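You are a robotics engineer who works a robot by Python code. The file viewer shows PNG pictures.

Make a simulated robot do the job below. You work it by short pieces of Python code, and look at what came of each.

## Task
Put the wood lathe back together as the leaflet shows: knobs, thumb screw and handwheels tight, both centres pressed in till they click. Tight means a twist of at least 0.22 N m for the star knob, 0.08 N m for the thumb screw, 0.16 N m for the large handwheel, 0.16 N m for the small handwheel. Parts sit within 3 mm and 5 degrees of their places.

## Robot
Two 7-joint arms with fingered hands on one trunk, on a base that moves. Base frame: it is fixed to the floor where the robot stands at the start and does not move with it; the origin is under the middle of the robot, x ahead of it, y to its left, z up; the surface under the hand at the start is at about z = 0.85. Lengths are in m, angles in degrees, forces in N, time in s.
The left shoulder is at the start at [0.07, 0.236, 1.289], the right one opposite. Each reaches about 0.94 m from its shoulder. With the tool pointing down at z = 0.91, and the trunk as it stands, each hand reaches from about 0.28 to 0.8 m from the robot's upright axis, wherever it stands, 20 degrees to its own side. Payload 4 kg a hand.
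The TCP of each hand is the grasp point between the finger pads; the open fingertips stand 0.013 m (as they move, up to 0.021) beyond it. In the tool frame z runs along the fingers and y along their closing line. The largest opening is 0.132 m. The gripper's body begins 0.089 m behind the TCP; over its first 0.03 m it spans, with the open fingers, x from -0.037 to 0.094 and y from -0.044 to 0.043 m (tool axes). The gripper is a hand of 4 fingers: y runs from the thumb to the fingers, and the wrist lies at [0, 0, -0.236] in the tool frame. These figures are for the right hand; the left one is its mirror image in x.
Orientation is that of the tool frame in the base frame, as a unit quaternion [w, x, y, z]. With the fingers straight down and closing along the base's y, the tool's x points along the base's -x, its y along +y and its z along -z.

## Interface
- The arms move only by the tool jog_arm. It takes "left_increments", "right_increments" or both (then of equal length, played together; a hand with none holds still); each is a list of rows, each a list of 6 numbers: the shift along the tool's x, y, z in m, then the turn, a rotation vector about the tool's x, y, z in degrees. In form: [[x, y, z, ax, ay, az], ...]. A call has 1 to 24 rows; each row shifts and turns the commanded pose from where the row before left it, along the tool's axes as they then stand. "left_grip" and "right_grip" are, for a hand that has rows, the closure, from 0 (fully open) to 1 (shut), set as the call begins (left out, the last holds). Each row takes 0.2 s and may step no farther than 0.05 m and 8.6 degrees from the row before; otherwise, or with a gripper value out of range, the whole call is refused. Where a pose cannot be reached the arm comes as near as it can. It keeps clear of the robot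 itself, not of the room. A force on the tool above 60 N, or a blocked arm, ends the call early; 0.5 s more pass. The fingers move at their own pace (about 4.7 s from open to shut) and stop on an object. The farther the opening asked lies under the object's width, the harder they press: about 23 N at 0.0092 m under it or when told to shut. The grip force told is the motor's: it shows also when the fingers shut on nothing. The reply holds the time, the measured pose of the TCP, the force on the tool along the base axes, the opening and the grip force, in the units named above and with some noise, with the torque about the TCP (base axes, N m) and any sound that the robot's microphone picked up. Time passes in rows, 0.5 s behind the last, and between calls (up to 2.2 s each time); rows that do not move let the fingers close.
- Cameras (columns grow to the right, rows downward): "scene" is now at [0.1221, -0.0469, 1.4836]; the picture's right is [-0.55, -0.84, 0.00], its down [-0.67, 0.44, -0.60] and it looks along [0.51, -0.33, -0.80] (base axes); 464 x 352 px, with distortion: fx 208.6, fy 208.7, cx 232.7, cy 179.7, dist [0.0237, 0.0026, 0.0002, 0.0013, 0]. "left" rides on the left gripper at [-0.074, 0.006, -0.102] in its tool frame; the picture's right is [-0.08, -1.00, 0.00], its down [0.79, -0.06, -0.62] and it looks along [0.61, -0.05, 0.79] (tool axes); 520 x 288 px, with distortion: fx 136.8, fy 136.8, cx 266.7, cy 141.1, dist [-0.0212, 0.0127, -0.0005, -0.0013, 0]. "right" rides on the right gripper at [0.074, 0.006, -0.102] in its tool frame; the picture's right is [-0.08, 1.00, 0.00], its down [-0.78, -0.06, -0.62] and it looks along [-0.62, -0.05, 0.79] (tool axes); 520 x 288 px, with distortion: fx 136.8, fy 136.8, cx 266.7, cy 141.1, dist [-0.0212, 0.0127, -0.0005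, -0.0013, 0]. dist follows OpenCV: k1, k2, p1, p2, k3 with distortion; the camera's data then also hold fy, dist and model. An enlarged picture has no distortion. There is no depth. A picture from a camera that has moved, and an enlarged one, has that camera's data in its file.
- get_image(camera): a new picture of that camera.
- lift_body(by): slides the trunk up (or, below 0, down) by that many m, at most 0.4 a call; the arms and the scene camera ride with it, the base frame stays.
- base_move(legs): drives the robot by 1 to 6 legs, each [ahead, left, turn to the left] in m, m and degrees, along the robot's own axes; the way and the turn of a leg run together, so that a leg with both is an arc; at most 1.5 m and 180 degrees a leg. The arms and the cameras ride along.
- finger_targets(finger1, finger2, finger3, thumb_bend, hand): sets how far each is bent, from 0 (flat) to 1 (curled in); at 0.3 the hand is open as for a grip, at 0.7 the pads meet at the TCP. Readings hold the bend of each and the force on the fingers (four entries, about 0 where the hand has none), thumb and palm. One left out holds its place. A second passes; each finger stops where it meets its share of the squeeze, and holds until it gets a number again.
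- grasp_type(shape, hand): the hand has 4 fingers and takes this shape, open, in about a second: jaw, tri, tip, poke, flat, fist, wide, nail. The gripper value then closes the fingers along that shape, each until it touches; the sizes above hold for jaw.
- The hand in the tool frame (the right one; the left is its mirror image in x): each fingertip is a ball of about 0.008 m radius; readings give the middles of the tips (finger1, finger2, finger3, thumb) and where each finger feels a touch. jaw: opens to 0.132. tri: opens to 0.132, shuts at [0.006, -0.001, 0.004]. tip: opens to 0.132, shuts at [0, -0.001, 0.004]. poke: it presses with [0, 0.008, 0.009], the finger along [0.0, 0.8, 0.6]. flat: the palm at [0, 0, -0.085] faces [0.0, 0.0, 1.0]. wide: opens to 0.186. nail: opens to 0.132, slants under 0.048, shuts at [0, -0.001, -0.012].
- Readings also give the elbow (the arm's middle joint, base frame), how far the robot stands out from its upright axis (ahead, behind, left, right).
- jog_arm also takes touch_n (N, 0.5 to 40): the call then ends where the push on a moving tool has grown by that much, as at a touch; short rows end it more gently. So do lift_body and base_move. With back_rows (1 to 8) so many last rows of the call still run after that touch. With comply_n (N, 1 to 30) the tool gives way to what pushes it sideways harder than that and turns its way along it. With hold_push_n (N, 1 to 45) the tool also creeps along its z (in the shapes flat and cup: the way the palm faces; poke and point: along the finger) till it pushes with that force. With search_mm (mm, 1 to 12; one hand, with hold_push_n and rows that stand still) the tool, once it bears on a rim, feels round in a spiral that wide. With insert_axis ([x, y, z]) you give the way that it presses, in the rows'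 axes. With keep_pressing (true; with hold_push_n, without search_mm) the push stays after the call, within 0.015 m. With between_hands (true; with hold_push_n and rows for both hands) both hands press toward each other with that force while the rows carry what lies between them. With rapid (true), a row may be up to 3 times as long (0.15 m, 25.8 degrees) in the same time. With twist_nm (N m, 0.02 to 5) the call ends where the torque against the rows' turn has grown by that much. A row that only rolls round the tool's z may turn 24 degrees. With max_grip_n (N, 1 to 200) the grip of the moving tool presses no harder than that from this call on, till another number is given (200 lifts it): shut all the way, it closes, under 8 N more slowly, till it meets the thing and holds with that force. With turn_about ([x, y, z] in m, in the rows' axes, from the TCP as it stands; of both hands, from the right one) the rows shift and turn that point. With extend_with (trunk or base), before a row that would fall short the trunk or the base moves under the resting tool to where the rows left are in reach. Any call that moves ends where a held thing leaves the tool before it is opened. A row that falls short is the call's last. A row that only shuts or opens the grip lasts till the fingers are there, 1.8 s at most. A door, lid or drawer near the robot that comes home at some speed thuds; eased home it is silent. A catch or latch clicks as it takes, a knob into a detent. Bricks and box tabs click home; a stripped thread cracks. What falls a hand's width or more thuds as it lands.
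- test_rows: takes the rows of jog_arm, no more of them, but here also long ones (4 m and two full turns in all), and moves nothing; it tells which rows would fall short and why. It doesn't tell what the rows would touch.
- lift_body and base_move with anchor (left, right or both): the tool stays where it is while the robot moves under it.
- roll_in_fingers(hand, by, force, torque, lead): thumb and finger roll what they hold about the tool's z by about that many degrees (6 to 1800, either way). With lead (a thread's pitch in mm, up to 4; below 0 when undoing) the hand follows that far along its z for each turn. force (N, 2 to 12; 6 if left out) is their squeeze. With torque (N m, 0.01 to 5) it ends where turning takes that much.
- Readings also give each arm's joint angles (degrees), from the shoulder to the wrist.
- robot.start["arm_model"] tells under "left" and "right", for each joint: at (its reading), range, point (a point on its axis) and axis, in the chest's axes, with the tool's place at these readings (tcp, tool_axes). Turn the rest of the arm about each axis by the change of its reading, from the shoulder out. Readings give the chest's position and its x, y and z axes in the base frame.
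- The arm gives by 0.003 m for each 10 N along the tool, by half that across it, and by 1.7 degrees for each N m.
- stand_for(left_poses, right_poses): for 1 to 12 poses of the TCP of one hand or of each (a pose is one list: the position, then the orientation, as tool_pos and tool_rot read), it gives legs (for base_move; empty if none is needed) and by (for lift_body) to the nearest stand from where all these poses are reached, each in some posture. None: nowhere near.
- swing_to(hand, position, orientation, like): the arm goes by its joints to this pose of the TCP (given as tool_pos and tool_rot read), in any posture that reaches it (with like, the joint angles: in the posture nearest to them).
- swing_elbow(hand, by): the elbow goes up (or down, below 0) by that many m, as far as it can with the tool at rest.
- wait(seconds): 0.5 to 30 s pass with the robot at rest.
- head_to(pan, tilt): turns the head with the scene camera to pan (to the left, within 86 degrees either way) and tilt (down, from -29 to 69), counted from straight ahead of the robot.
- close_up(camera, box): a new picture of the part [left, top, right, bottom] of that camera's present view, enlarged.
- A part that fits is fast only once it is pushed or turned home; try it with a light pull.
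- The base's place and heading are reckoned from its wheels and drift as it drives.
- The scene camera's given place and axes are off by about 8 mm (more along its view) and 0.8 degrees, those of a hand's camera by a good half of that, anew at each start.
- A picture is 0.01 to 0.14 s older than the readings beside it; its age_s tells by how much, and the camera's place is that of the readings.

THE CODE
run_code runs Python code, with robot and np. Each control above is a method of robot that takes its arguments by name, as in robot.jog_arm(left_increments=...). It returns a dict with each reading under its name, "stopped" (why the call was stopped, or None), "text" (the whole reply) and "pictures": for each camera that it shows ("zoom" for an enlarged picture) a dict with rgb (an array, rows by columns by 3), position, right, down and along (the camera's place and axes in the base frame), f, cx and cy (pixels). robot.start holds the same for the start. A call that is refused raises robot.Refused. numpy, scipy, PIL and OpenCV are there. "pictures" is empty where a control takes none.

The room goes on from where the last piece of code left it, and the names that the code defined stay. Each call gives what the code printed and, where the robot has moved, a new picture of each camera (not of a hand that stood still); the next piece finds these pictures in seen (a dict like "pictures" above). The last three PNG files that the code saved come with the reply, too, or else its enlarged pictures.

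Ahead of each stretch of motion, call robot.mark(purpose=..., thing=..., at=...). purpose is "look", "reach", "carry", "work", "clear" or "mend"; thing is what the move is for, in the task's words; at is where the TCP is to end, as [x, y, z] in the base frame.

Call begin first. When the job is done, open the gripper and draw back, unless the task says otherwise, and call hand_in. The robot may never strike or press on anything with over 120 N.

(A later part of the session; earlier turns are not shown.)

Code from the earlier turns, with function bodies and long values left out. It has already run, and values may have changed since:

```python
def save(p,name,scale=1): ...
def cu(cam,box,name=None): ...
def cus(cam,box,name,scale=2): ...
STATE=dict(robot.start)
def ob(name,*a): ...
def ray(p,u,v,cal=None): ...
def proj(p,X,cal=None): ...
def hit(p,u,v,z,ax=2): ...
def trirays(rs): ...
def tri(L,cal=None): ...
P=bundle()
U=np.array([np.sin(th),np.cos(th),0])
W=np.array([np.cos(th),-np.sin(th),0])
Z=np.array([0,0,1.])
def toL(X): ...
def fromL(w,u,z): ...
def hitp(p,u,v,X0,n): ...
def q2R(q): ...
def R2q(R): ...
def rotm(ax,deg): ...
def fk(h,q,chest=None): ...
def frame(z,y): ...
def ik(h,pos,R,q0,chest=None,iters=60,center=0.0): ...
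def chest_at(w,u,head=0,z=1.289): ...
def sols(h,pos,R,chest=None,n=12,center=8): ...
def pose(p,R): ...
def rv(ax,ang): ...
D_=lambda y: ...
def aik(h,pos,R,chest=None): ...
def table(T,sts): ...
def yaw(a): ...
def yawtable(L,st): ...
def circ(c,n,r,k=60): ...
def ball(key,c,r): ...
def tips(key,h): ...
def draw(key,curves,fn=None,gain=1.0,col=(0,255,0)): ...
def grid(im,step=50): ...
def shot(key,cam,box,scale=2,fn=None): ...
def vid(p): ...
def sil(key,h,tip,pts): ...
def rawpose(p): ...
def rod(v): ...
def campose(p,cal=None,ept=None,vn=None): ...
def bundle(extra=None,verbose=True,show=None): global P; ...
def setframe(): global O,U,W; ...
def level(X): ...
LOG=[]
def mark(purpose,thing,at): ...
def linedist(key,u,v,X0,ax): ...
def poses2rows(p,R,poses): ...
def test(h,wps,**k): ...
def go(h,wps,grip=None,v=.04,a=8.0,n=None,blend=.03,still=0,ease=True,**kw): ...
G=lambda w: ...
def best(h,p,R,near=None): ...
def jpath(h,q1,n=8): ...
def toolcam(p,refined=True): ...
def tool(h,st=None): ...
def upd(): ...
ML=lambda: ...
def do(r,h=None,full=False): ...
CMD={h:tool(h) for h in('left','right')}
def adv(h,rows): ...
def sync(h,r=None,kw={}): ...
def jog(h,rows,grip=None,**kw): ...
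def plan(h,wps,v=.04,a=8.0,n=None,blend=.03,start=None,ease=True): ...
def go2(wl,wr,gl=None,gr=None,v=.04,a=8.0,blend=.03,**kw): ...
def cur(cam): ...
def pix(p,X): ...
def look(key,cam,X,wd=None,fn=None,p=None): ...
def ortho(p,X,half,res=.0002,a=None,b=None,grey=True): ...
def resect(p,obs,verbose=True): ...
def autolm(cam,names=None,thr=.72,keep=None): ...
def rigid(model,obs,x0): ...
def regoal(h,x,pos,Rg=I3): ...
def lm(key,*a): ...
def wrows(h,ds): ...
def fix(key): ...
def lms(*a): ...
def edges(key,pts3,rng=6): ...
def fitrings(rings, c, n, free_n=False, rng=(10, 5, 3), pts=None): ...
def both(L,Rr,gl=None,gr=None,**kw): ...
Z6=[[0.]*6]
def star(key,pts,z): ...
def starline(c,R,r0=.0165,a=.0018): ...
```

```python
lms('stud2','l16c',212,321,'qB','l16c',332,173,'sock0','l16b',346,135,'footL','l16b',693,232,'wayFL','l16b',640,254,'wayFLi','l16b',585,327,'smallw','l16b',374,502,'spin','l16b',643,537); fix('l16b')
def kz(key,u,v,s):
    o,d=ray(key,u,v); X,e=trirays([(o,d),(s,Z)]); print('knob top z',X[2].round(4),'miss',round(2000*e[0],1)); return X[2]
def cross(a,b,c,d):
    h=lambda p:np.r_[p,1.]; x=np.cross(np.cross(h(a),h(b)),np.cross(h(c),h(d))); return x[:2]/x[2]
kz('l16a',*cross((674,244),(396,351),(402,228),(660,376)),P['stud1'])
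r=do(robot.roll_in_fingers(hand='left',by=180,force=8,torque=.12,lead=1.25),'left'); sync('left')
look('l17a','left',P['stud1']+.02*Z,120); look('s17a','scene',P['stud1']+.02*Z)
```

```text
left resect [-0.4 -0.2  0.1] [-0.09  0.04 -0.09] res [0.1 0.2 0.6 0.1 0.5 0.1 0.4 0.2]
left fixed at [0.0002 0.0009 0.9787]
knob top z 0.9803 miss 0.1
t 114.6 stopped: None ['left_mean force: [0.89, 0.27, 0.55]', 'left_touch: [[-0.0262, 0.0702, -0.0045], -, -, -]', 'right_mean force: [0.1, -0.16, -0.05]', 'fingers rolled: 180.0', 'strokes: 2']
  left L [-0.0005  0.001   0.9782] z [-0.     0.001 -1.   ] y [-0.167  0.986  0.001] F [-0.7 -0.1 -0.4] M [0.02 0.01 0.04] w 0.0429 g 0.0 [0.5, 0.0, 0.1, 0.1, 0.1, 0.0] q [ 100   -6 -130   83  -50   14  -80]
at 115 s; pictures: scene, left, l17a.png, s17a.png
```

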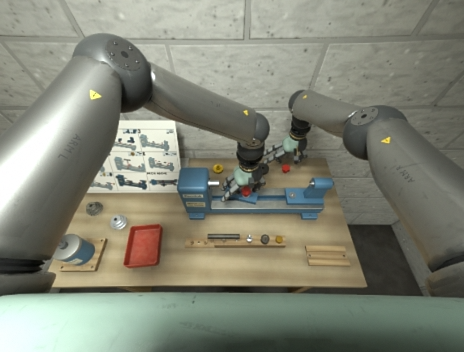

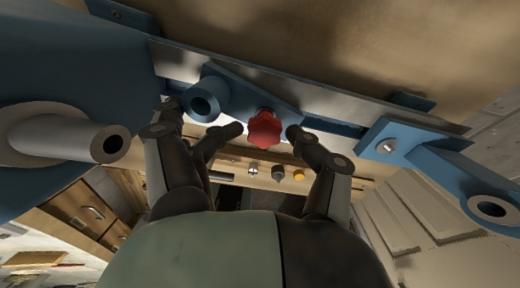

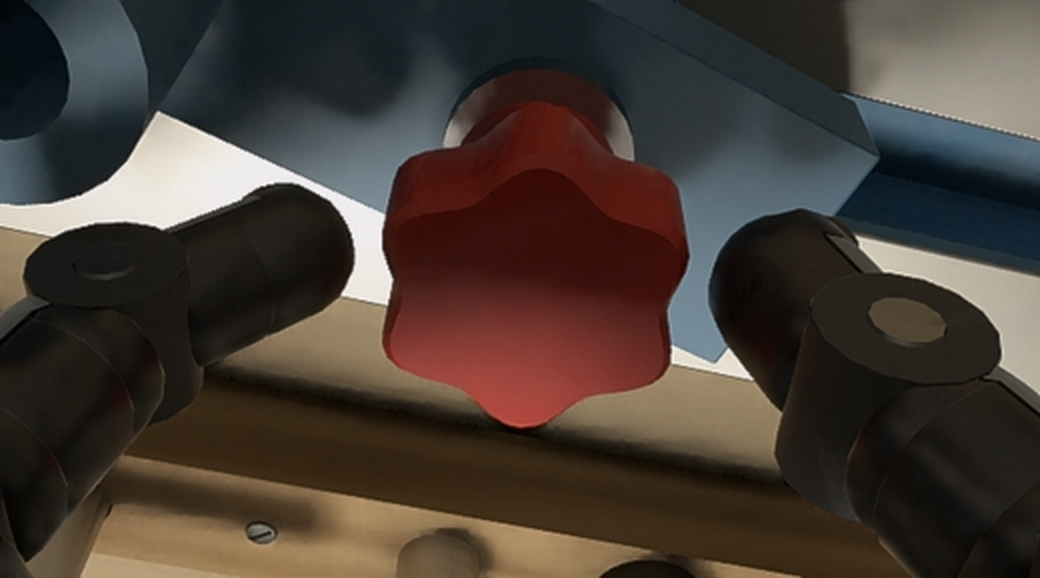

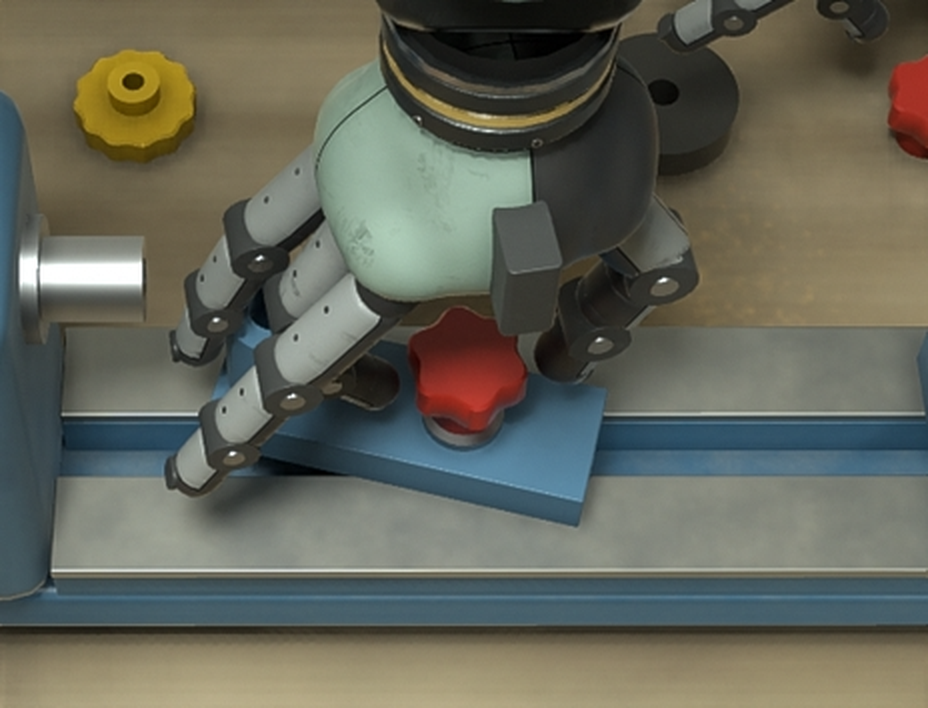

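```python
for l in LOG[-34:]: print(l['time_s'],l['left_width'],l['left_grip_force'],l['left_bend'],np.array(l['left_fingertips'])[[0,2],1:].ravel(),'|',l['right_width'],l['right_grip_force'],l['right_bend'])
shot('l17b','left',[90,0,420,200]); draw('l17b',[],gain=1.5)
```

```text
33.0 0.1321 0.0 [0.3, 0.3, 0.3, 0.3] [0.0744 0.0041 0.0732 0.0051] | 0.0353 23.2 [0.6, 0.6, 0.6, 0.59]
33.9 0.1321 0.1 [0.3, 0.3, 0.3, 0.3] [0.0744 0.0041 0.0732 0.0051] | 0.1314 0.0 [0.1, 0.32, 0.09, 0.32]
34.8 0.1322 0.1 [0.04, 0.3, 0.04, 0.25] [ 0.0995 -0.0104  0.1002 -0.0101] | 0.1319 0.1 [0.01, 0.3, 0.02, 0.3]
38.7 0.0489 0.1 [0.0, 0.55, 0.05, 0.55] [ 0.1031 -0.0115  0.0988 -0.0079] | 0.0762 0.1 [0.01, 0.47, 0.01, 0.47]
40.6 0.0489 0.2 [0.0, 0.55, 0.01, 0.55] [ 0.1031 -0.0115  0.1016 -0.0124] | 0.0399 0.0 [0.02, 0.58, 0.01, 0.58]
42.1 0.0489 0.2 [0.0, 0.55, 0.01, 0.55] [ 0.1031 -0.0115  0.1016 -0.0124] | 0.0247 23.3 [0.14, 0.63, 0.09, 0.63]
46.1 0.0489 0.0 [0.0, 0.55, 0.01, 0.55] [ 0.1031 -0.0115  0.1016 -0.0124] | 0.0246 23.4 [0.17, 0.64, 0.26, 0.63]
47.1 0.0489 0.0 [0.0, 0.55, 0.01, 0.55] [ 0.1031 -0.0115  0.1016 -0.0124] | 0.0246 22.7 [0.17, 0.64, 0.26, 0.63]
50.1 0.0489 0.2 [0.0, 0.55, 0.01, 0.55] [ 0.1031 -0.0115  0.1016 -0.0124] | 0.0248 23.1 [0.16, 0.64, 0.26, 0.63]
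51.2 0.0489 0.0 [0.0, 0.55, 0.01, 0.55] [ 0.1031 -0.0115  0.1016 -0.0124] | 0.0411 0.1 [0.13, 0.58, 0.18, 0.58]
53.5 0.0395 0.0 [0.02, 0.58, 0.01, 0.58] [ 0.1007 -0.0111  0.103  -0.012 ] | 0.0555 0.1 [0.02, 0.53, 0.0, 0.53]
55.0 0.0336 0.1 [0.0, 0.6, 0.05, 0.6] [ 0.1031 -0.0118  0.0974 -0.0074] | 0.0555 0.2 [0.02, 0.53, 0.0, 0.53]
56.5 0.0222 8.3 [0.14, 0.65, 0.15, 0.63] [ 0.0895 -0.0019  0.0877 -0.002 ] | 0.0555 0.0 [0.02, 0.53, 0.0, 0.53]
58.5 0.0221 9.1 [0.26, 0.64, 0.27, 0.63] [0.0781 0.0037 0.0769 0.0037] | 0.0555 0.1 [0.02, 0.53, 0.0, 0.53]
62.6 0.0221 9.4 [0.26, 0.64, 0.27, 0.63] [0.0781 0.0037 0.0769 0.0037] | 0.0555 0.0 [0.02, 0.53, 0.0, 0.53]
65.3 0.0224 9.0 [0.26, 0.65, 0.27, 0.63] [0.0781 0.0037 0.0769 0.0037] | 0.0555 0.1 [0.02, 0.53, 0.0, 0.53]
67.0 0.0449 0.1 [0.02, 0.57, 0.03, 0.56] [ 0.102  -0.0105  0.0996 -0.0085] | 0.0555 0.1 [0.02, 0.53, 0.0, 0.53]
72.8 0.0505 0.0 [0.01, 0.55, 0.03, 0.55] [ 0.1017 -0.0126  0.0997 -0.0101] | 0.0388 0.0 [0.0, 0.58, 0.03, 0.58]
74.5 0.0505 0.0 [0.01, 0.55, 0.03, 0.55] [ 0.1017 -0.0126  0.0997 -0.0101] | 0.0339 0.0 [0.0, 0.6, 0.01, 0.6]
76.0 0.0505 0.0 [0.01, 0.55, 0.03, 0.55] [ 0.1017 -0.0126  0.0997 -0.0101] | 0.0235 3.9 [0.13, 0.64, 0.13, 0.62]
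78.2 0.0505 0.0 [0.01, 0.55, 0.03, 0.55] [ 0.1017 -0.0126  0.0997 -0.0101] | 0.0232 3.8 [0.19, 0.64, 0.19, 0.62]
83.1 0.0505 0.0 [0.01, 0.55, 0.03, 0.55] [ 0.1017 -0.0126  0.0997 -0.0101] | 0.0213 3.7 [0.19, 0.64, 0.19, 0.63]
85.6 0.0505 0.1 [0.01, 0.55, 0.03, 0.55] [ 0.1017 -0.0126  0.0997 -0.0101] | 0.0204 4.1 [0.19, 0.64, 0.19, 0.64]
86.7 0.0505 0.1 [0.01, 0.55, 0.03, 0.55] [ 0.1017 -0.0126  0.0997 -0.0101] | 0.0407 0.0 [0.05, 0.57, 0.06, 0.58]
90.6 0.0409 0.0 [0.01, 0.58, 0.01, 0.58] [ 0.1027 -0.0121  0.1027 -0.0116] | 0.049 0.1 [0.01, 0.55, 0.02, 0.55]
91.9 0.0299 16.1 [0.11, 0.61, 0.1, 0.61] [ 0.0935 -0.0043  0.0937 -0.0043] | 0.049 0.0 [0.01, 0.55, 0.02, 0.55]
97.5 0.03 15.9 [0.26, 0.61, 0.26, 0.61] [0.0779 0.0038 0.0783 0.0043] | 0.049 0.1 [0.01, 0.55, 0.02, 0.55]
98.5 0.03 15.5 [0.26, 0.61, 0.26, 0.61] [0.0779 0.0038 0.0783 0.0043] | 0.049 0.0 [0.01, 0.55, 0.02, 0.55]
100.4 0.03 15.9 [0.26, 0.61, 0.26, 0.61] [0.0779 0.0038 0.0783 0.0043] | 0.049 0.1 [0.01, 0.55, 0.02, 0.55]
102.2 0.0302 15.8 [0.26, 0.61, 0.26, 0.61] [0.0779 0.0038 0.0783 0.0043] | 0.049 0.1 [0.01, 0.55, 0.02, 0.55]
104.0 0.0302 16.2 [0.26, 0.62, 0.26, 0.61] [0.0779 0.0038 0.0783 0.0043] | 0.049 0.2 [0.01, 0.55, 0.02, 0.55]
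105.1 0.0302 15.7 [0.26, 0.61, 0.26, 0.61] [0.0779 0.0038 0.0783 0.0043] | 0.049 0.0 [0.01, 0.55, 0.02, 0.55]
106.8 0.0454 0.0 [0.03, 0.56, 0.01, 0.57] [ 0.1013 -0.0113  0.1021 -0.0125] | 0.049 0.0 [0.01, 0.55, 0.02, 0.55]
114.6 0.0429 0.0 [0.25, 0.58, 0.17, 0.57] [0.0789 0.0028 0.0871 0.0004] | 0.049 0.0 [0.01, 0.55, 0.02, 0.55]
at 115 s; pictures: l17b.png
```

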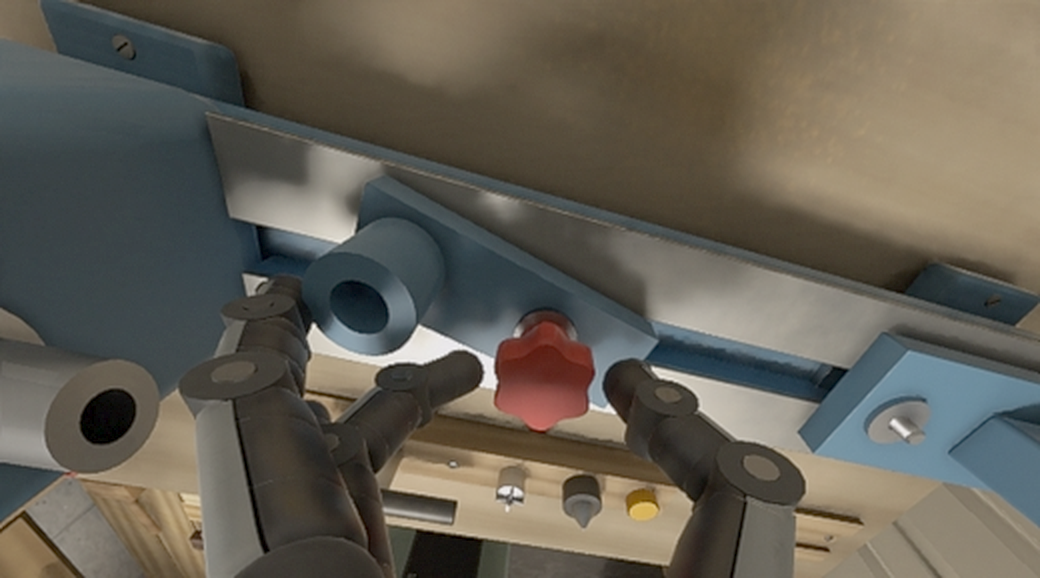

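```python
lm('l17b','stud2',914,437,'spin',109,415,'rs1',453,464,'livetip',583,528,'qA',902,347,'qB',813,453); fix('l17b')
def ang(X): d=toL(X); return np.degrees(np.arctan2(d[1],d[0]))%360
print('socket at',ang(hit('l17b',360,307,.9828))); kz('l17a',*cross((672,244),(394,351),(400,228),(659,376)),P['stud1'])
mark('mend','tool rest base',fromL(0,0,.978))
jog('left',[[0,0,0,0,0,-10]]*3)
jog('left',[[0,0,0,0,0,-9]]*11+[[0,0,0,0,0,-8]]*12,grip=G(.105))
shot('l18b','left',[120,0,450,200]); draw('l18b',[],gain=1.2); look('s18a','scene',P['stud1']-.03*W)
```

```text
left resect [ 0.2  0.5 -0.5] [ 0.02  0.02 -0.05] res [0.  0.1 0.1 0.2 1.6 0.9]
left fixed at [-0.0005  0.0007  0.9788]
socket at 74.41344041719067
knob top z 0.981 miss 0.1
t 115.7 stopped: None ["left joints allow a turn about the tool's z of: [130.0, -240.0]"]
  left L [-0.0003 -0.0002  0.9775] z [ 0.002  0.002 -1.   ] y [-0.64   0.768  0.   ] F [ 0.5  0.7 -0.9] M [ 0.05  0.01 -0.01] w 0.0435 g 0.1 [0.0, 0.0, 0.0, 0.0, 0.1, 0.0] q [  95   -3 -122   81  -59    9  -55]
t 121.0 stopped: None ['left_touch: [-, -, -, [-0.008, -0.059, 0.0009]]', "left joints allow a turn about the tool's z of: [330.0, -40.0]"]
  left L [-0.0007  0.0011  0.9776] z [ 0.005  0.003 -1.   ] y [ 0.817 -0.577  0.002] F [0.2 0.4 0.1] M [-0.    0.01 -0.05] w 0.106 g 0.1 [0.0, 0.1, 0.0, 0.0, 0.9, 0.1] q [  83    2 -104   77  -74   -4  130]
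at 121 s; pictures: scene, left, l18b.png, s18a.png
```

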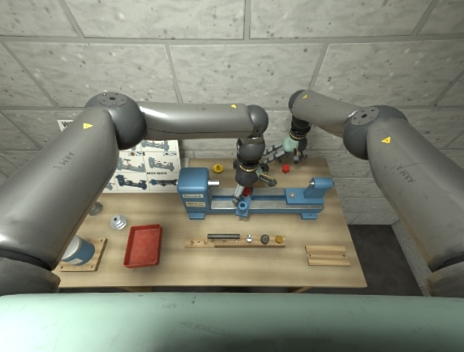

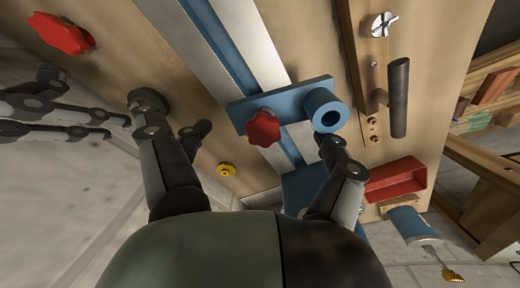

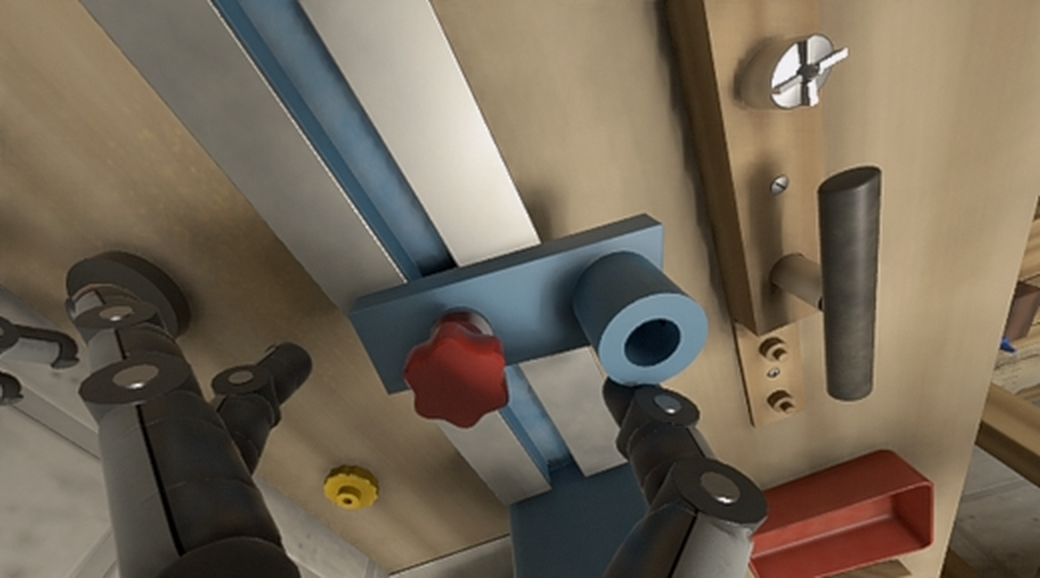

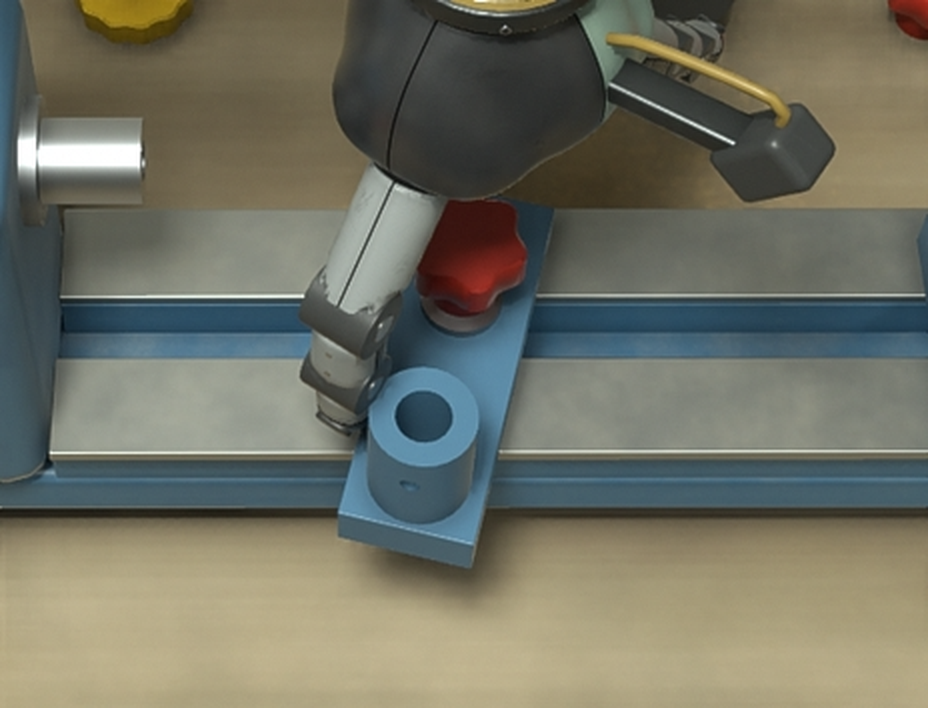

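```python
lm('l18b','rs1',779,185,'rs0',773,372,'smallw',346,501,'wayFLi',584,476); 
d=toL(hit('l18b',662,225,.9425))-toL(hit('l18b',348,314,.9425)); a1=np.degrees(np.arctan2(d[1],d[0]))
print('edge',a1,'socket',ang(hit('l18b',652,343,.9828)),toL(hit('l18b',652,343,.9828)),ang(hit('s18a',424,416,.9828)))
da=180-a1
assert 8<da<18
jog('left',[[0,0,0,0,0,-da/4]]*4)
shot('l19b','left',[120,0,450,200]); draw('l19b',[],gain=1.2); look('s19a','scene',P['stud1']-.03*W)
```

```text
left resect [-0.2  0.3  0.1] [-0.12  0.08  0.04] res [0.6 0.2 0.2 0.4]
edge 165.22302457934575 socket 165.84267636341136 [-0.0621  0.0157  0.9828] 166.6264628992585
t 122.1 stopped: None ['left_touch: [-, -, -, [-0.0086, -0.0582, 0.0011]]', "left joints allow a turn about the tool's z of: [340.0, -30.0]"]
  left L [-0.0004  0.0011  0.9772] z [-0.002 -0.001 -1.   ] y [ 0.936 -0.352 -0.002] F [-0.7  0.9 -0.2] M [ 0.02 -0.01 -0.02] w 0.1064 g 0.1 [0.0, 0.0, 0.0, 0.0, 0.6, 0.0] q [  84    2 -106   77  -73   -2  146]
at 122 s; pictures: scene, left, l19b.png, s19a.png
```

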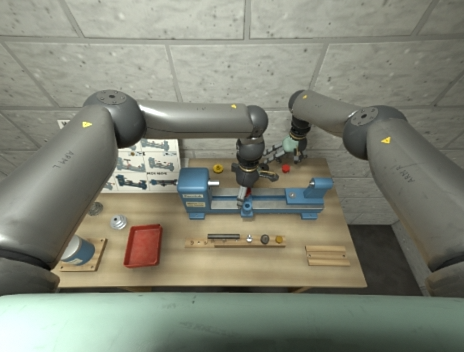

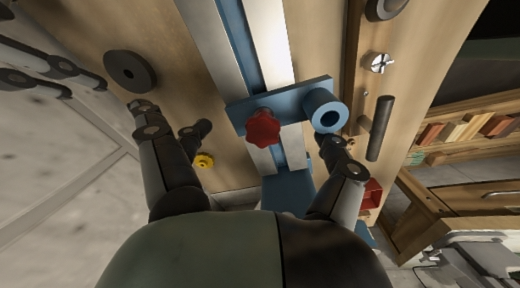

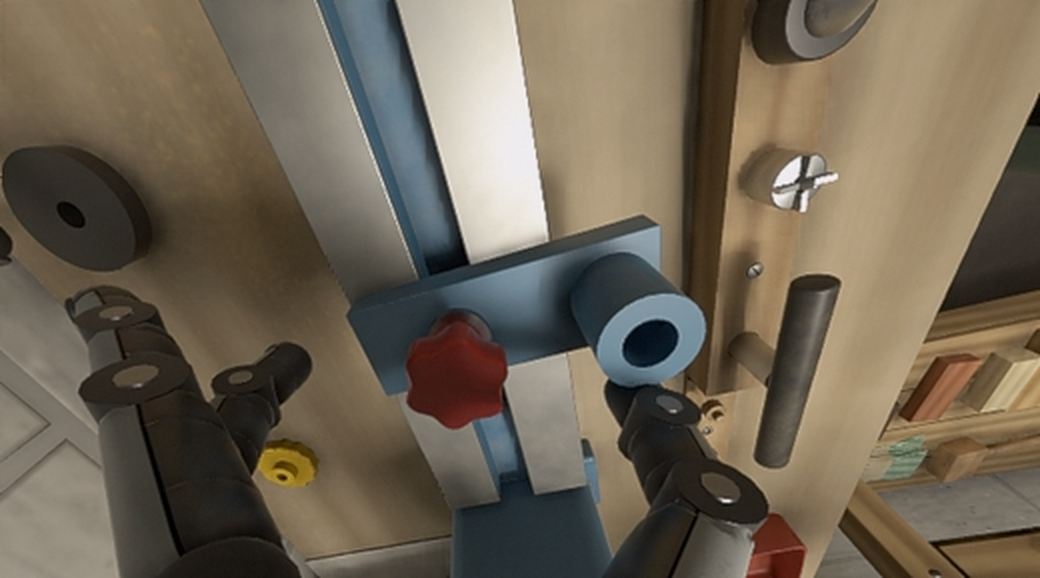

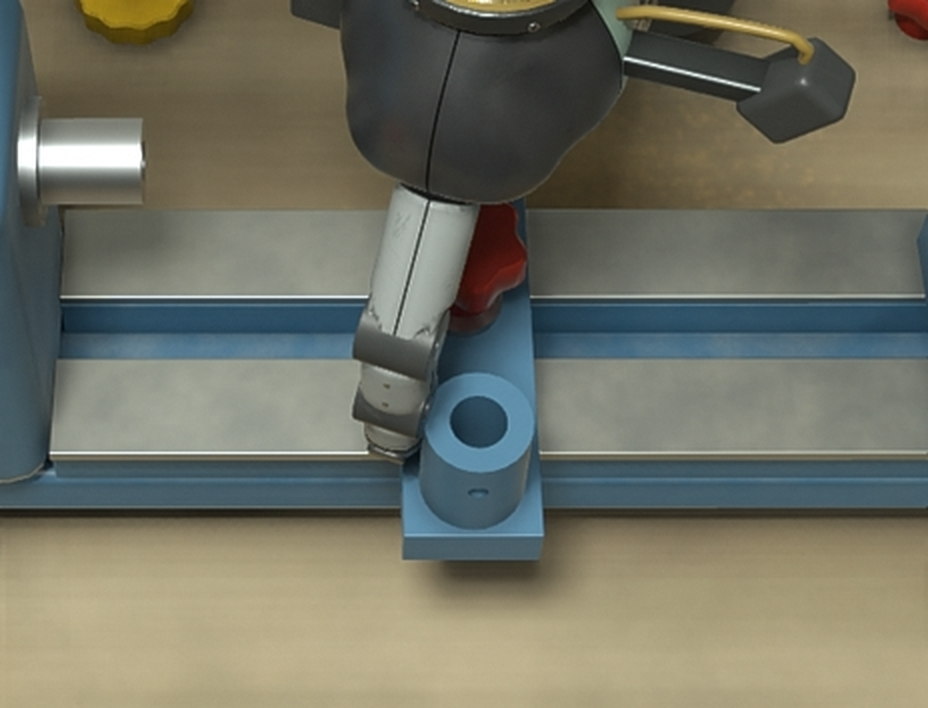

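```python
def yawof(h): y=ML()@CMD[h][1][:,1]; return np.degrees(np.arctan2(y[1],y[0]))%360
QUIET=[False]; _do=do
import io,contextlib
def quiet(f,*a,**k):
    with contextlib.redirect_stdout(io.StringIO()): return f(*a,**k)
def rep(h,r):
    p,R=tool(h); snd=[l for l in r['text'].split('\n') if 'sound' in l or 'hear' in l or 'click' in l or 'crack' in l or 'thud' in l]
    print(r['time_s'],'L',toL(p),'Ftool',(R.T@STATE[h+'_wrist_force']).round(1),'Mz',round(float(R[:,2]@STATE[h+'_moment']),3),'w',STATE[h+'_width'],STATE[h+'_finger forces'],'q7',STATE[h+'_joint angles'][6],(r['stopped'] or '')[:70],snd)
def stroke(h,deg,pitch,wopen,gn=8,tw=.12,back=True):
    n=int(np.ceil(deg/22.5)); R0=CMD[h][1]
    r=quiet(jog,h,Z6+[[0,0,pitch*deg/360/n,0,0,deg/n]]*n,grip=1,max_grip_n=gn,twist_nm=tw); rep(h,r)
    if r['stopped'] or not back: return r
    r2=quiet(jog,h,Z6+[[0,0,0,0,0,-deg/n]]*n,grip=G(wopen))
    if r2['stopped']: rep(h,r2); return r2
    return r
lm('l19b','rs1',754,270,'bigw',70,214,'smallw',283,478,'wayFLi',534,496,'wayFL',586,486); fix('l19b')
mark('work','star knob',fromL(0,0,.973))
R=yaw(330); go('left',[(fromL(0,0,.978)+.0005*R[:,1],R)],grip=G(.046),a=3,still=5)
try:
    for i in range(4):
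        r=stroke('left',108,.00125,.046)
        if r['stopped']: break
except robot.Refused as e: print('refused',e)
look('l20a','left',P['stud1']+.02*Z,120); look('s20a','scene',P['stud1']-.02*W)
```

```text
left resect [ 1.   0.2 -0.4] [ 0.02 -0.1  -0.13] res [0.6 0.4 1.3 0.3 1. ]
left fixed at [-0.0011  0.0012  0.9776]
t 124.6 stopped: None ['left_mean force: [0.1, 0.05, 0.15]', 'right_mean force: [0.02, 0.17, 0.19]', "left joints allow a turn about the tool's z of: [330.0, -40.0]"]
  left L [ 0.0012 -0.0004  0.9775] z [ 0.001  0.002 -1.   ] y [ 0.868 -0.497  0.   ] F [ 0.2 -0.1 -0.3] M [-0.03 -0.02  0.01] w 0.0476 g 0.2 [0.0, 0.1, 0.0, 0.0, 0.0, 0.0] q [  85    1 -107   77  -72   -1  136]
127.3 L [0.0002 0.0004 0.9783] Ftool [-3.   1.2 -2.5] Mz -0.06 w 0.0307 [0.1, 8.1, 0.0, 0.1, 6.0, 0.1] q7 39.6  []
133.2 L [-0.0021  0.0004  0.9779] Ftool [-3.2  0.9 -0.1] Mz -0.02 w 0.0308 [0.1, 7.8, 0.0, 0.1, 7.0, 0.1] q7 39.4  []
138.2 L [-0.0007 -0.0001  0.9764] Ftool [-3.7  1.3 -0.9] Mz -0.089 w 0.031 [0.0, 8.2, 0.0, 0.0, 6.6, 0.0] q7 39.8  []
143.2 L [-0.0011 -0.0001  0.9751] Ftool [-3.1  0.3 -0.7] Mz -0.03 w 0.0315 [0.0, 7.5, 0.0, 0.0, 7.3, 0.0] q7 38.9  []
at 146 s; pictures: scene, left, l20a.png, s20a.png
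```

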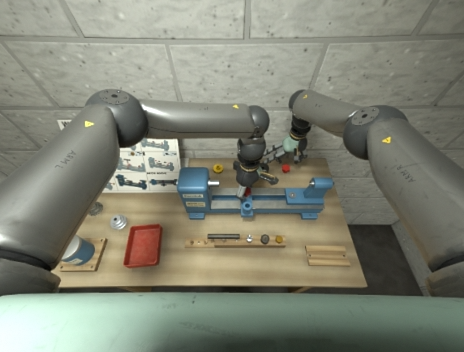

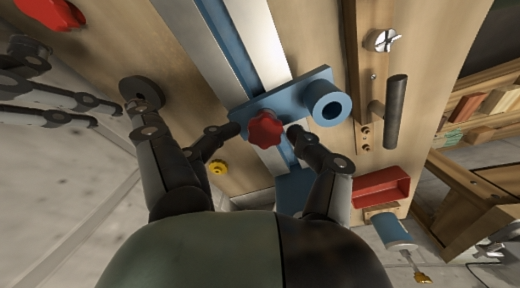

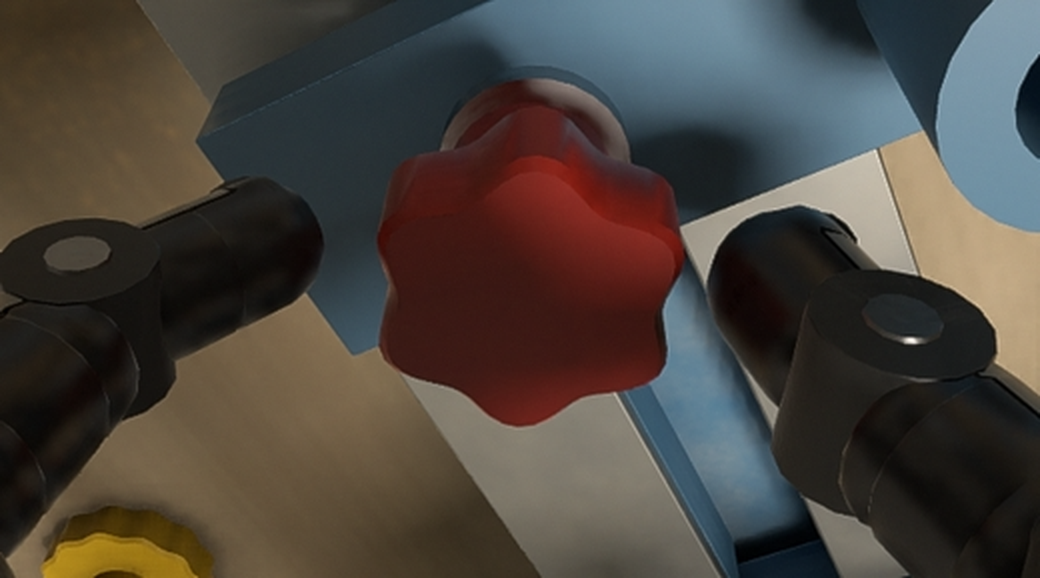

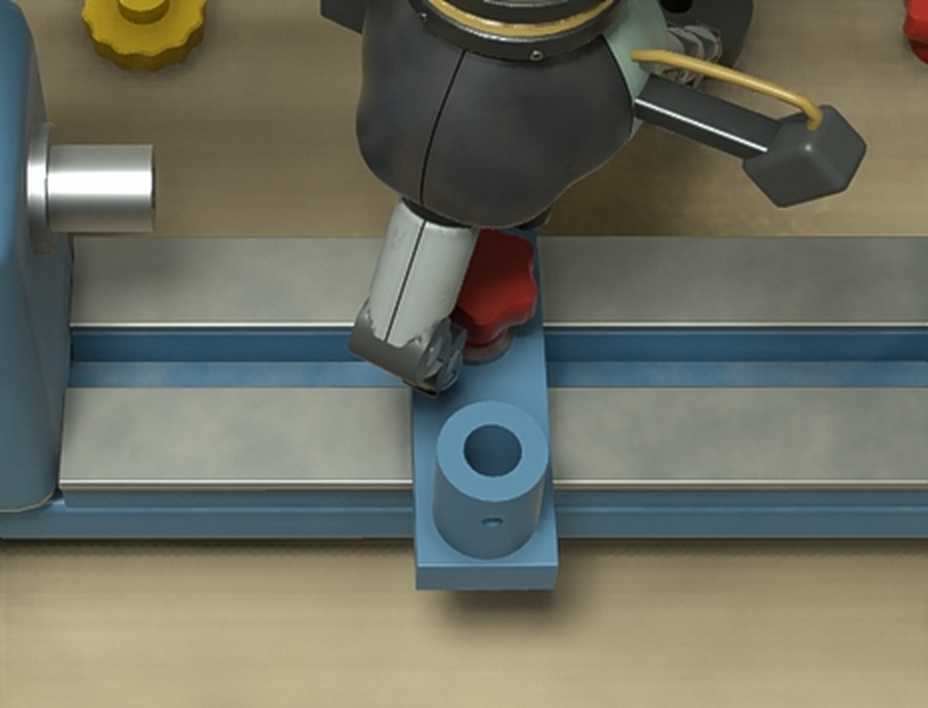

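```python
first=True
for i in range(10):
    deg=108 if first else 104
    n=5; r=quiet(jog,'left',Z6+[[0,0,.00125*deg/360/n,0,0,deg/n]]*n,grip=1,max_grip_n=9,twist_nm=.12); rep('left',r); first=False
    if r['stopped']: break
    r2=quiet(jog,'left',Z6+[[0,0,0,0,0,-a] for a in(20,24,24,24,12)],grip=G(.045))
    if r2['stopped']: rep('left',r2); break
print(yawof('left'))
look('l20a','left',P['stud1']+.02*Z,120); look('s20a','scene',P['stud1']-.02*W)
```

```text
148.4 L [-0.0003 -0.0001  0.9756] Ftool [-3.5  0.8 -1.1] Mz -0.079 w 0.0306 [0.1, 8.7, 0.1, 0.1, 7.9, 0.0] q7 39.0  []
153.5 L [-0.0004  0.0004  0.9754] Ftool [-3.   1.  -0.6] Mz -0.03 w 0.0299 [0.0, 8.9, 0.0, 0.0, 8.3, 0.0] q7 38.6  []
158.7 L [ 0.0004 -0.0003  0.9741] Ftool [-2.8  1.1 -0.2] Mz -0.02 w 0.0288 [0.1, 9.5, 0.1, 0.0, 8.0, 0.1] q7 38.9  []
163.9 L [0.0006 0.0006 0.9746] Ftool [-2.5  1.5 -0.3] Mz -0.069 w 0.0295 [0.0, 9.3, 0.0, 0.0, 8.0, 0.1] q7 38.5  []
169.1 L [-0.0009 -0.0005  0.9726] Ftool [-2.3  1.4 -0.7] Mz -0.03 w 0.029 [0.1, 9.6, 0.1, 0.1, 7.9, 0.1] q7 38.6  []
174.4 L [0.0006 0.0006 0.9731] Ftool [-4.2  2.1 -0.4] Mz -0.02 w 0.0304 [0.0, 8.8, 0.1, 0.0, 8.3, 0.1] q7 38.2  []
179.4 L [0.0006 0.0007 0.9733] Ftool [-4.   1.3 -1.1] Mz -0.05 w 0.032 [0.0, 8.7, 0.1, 0.0, 6.9, 0.0] q7 38.1  []
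185.2 L [ 0.0001 -0.0001  0.9726] Ftool [-3.   1.8  1.2] Mz 0.0 w 0.0308 [0.1, 9.3, 0.1, 0.1, 7.9, 0.0] q7 37.4  []
190.1 L [ 0.0051 -0.0014  0.9717] Ftool [ 6.6  1.6 -0.4] Mz 0.2 w 0.0284 [0.1, 9.0, 0.0, 0.0, 11.0, 0.0] q7 72.5 stopped in row 6 (left hand): the torque grew by the amount asked; the []
261.38889105090357
at 190 s; pictures: scene, left, l20a.png, s20a.png
```

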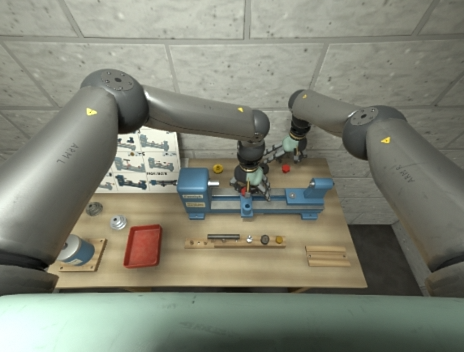

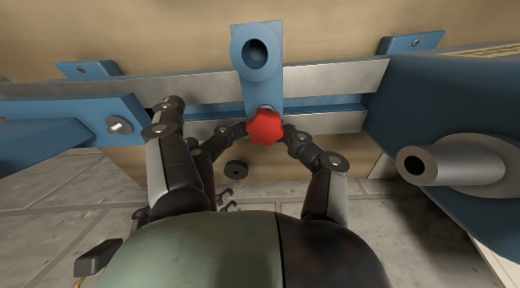

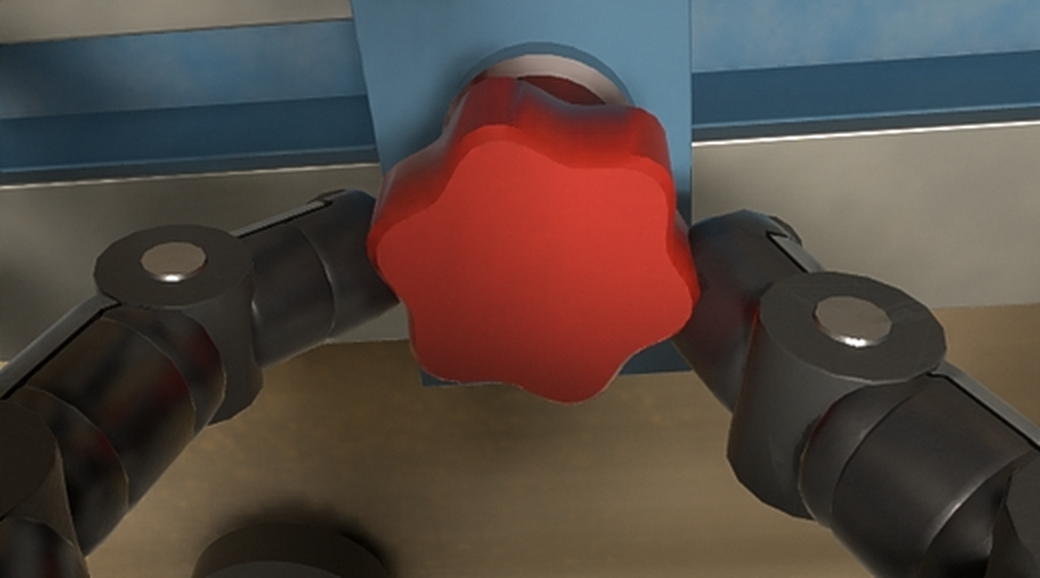

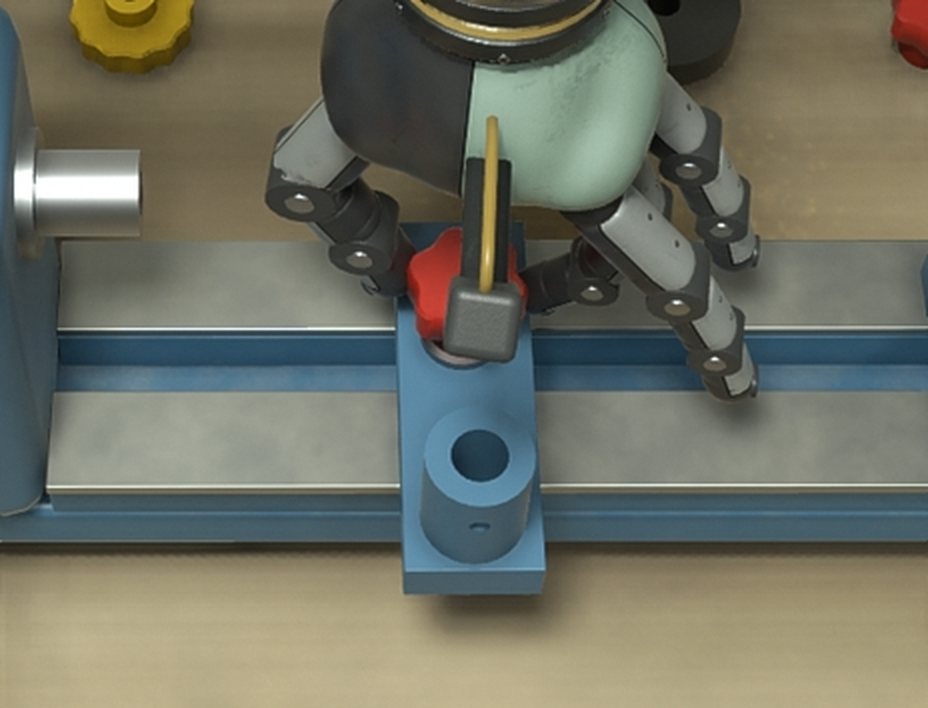

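```python
print(LOG[-1]['stopped'])
shot('l20b','left',[60,10,450,226]); look('s20b','scene',P['stud1']-.02*W+.05*U)
```

```text
stopped in row 6 (left hand): the torque grew by the amount asked; the commanded pose is now the measured one
at 190 s; pictures: l20b.png, s20b.png
```

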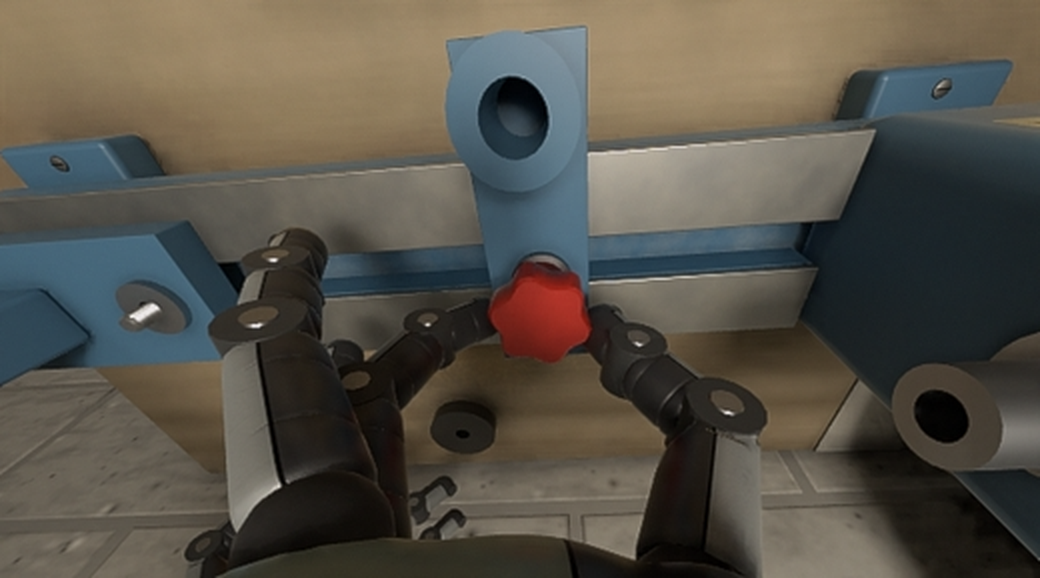

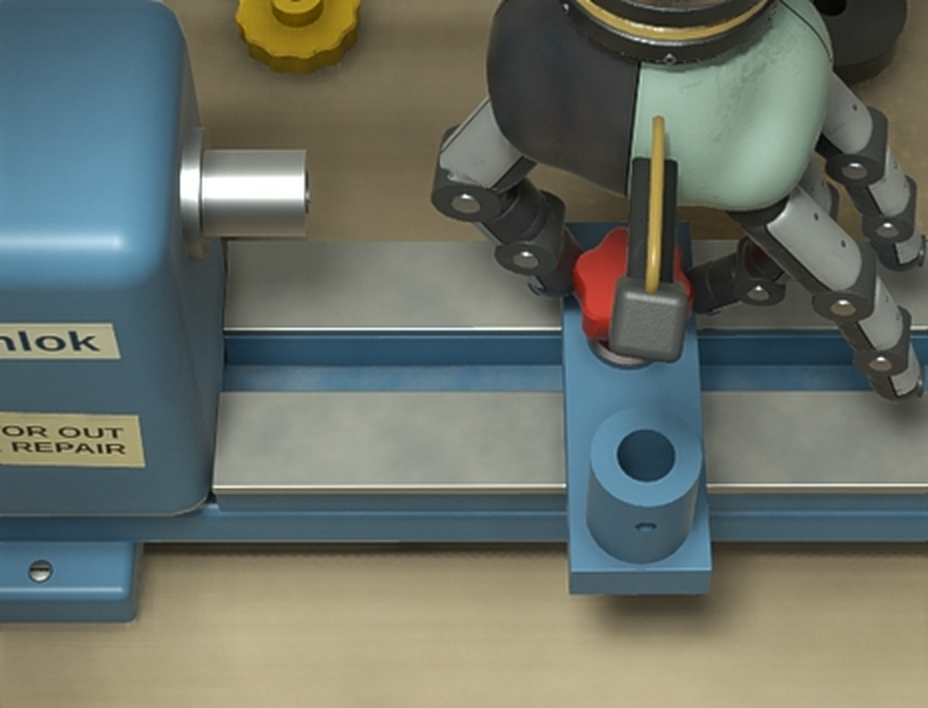

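```python
lm('l20b','stud2',131,323,'footR',59,163,'footL',942,89,'wayFL',877,129,'wayFLi',837,219,'spin',939,416,'bigw',462,433,'qB',156,235); fix('l20b')
lm('s20b','footL',40,571,'wayFL',214,485,'l2TR',138,415,'l2BR',145,467,'lblTR',114,324)
print('sock',toL(hit('l20b',514,118,.9828)),toL(hit('s20b',646,455,.9828)),'corners',toL(hit('l20b',446,41,.9425)),toL(hit('l20b',587,27,.9425)),toL(hit('l20a',422,386,.9425)),toL(hit('l20a',692,371,.9425)))
pts=[(497,139),(658,179),(690,315),(577,399),(424,366),(378,248)]
zt=kz('l20a',*cross(pts[0],pts[3],pts[2],pts[5]),P['stud1']); c,an=star('l20a',pts,zt)
av=an+30; av+=60*round((300-av)/60); print(av)
R=yaw(av); jog('left',Z6+plan('left',[(fromL(.0008,0,.9735)+.0005*R[:,1],R)],a=8)[0],grip=G(.046))
look('l21a','left',P['stud1']+.015*Z,120)
```

```text
left resect [-0.7  0.2 -0.2] [-0.1   0.08 -0.08] res [0.6 0.2 0.1 0.5 0.7 0.4 0.4 0.5]
left fixed at [ 0.0053 -0.002   0.9721]
scene resect [-0.  -0.1 -0.1] [-0.03 -0.01  0.04] res [0.1 0.5 0.2 0.  0.3]
sock [-0.0632 -0.0006  0.9828] [-0.0627 -0.0012  0.9828] corners [-0.0804 -0.0219  0.9425] [-0.0805  0.02    0.9425] [ 0.0417 -0.0213  0.9425] [0.0416 0.0208 0.9425]
knob top z 0.9775 miss 1.1
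star [-0.0003  0.0007  0.9775] r [0.0175 0.0178 0.0177 0.0176 0.0179 0.0176] lobe angle 10.351828917504035
280.351828917504
t 193.5 stopped: None ["left joints allow a turn about the tool's z of: [280.0, -90.0]"]
  left L [-0.004   0.0011  0.9727] z [-0.005  0.002 -1.   ] y [ 0.183 -0.983 -0.002] F [-0.3 -0.3  0. ] M [-0.03  0.03  0.02] w 0.0452 g 0.0 [0.0, 0.0, 0.0, 0.1, 0.1, 0.0] q [  88    0 -113   79  -67    3   90]
at 193 s; pictures: scene, left, l21a.png
```

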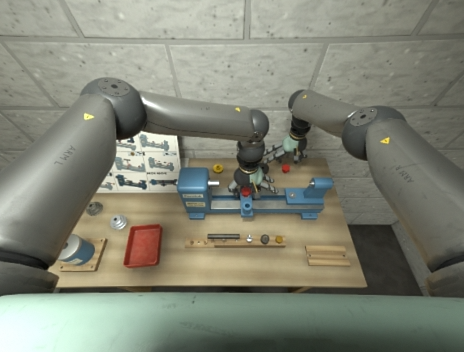

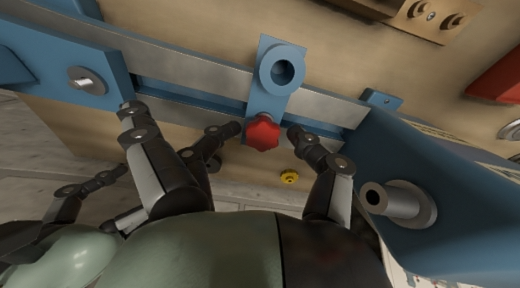

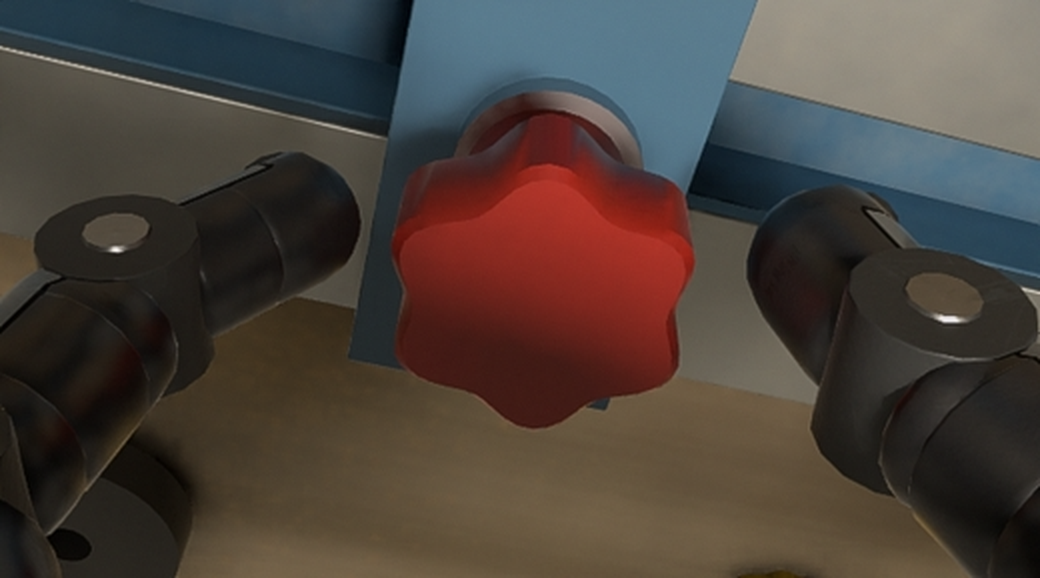

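```python
shot('l21b','left',[235,25,435,210]); shot('l21c','left',[30,10,260,140]);
```

```text
at 193 s; pictures: l21b.png, l21c.png
```

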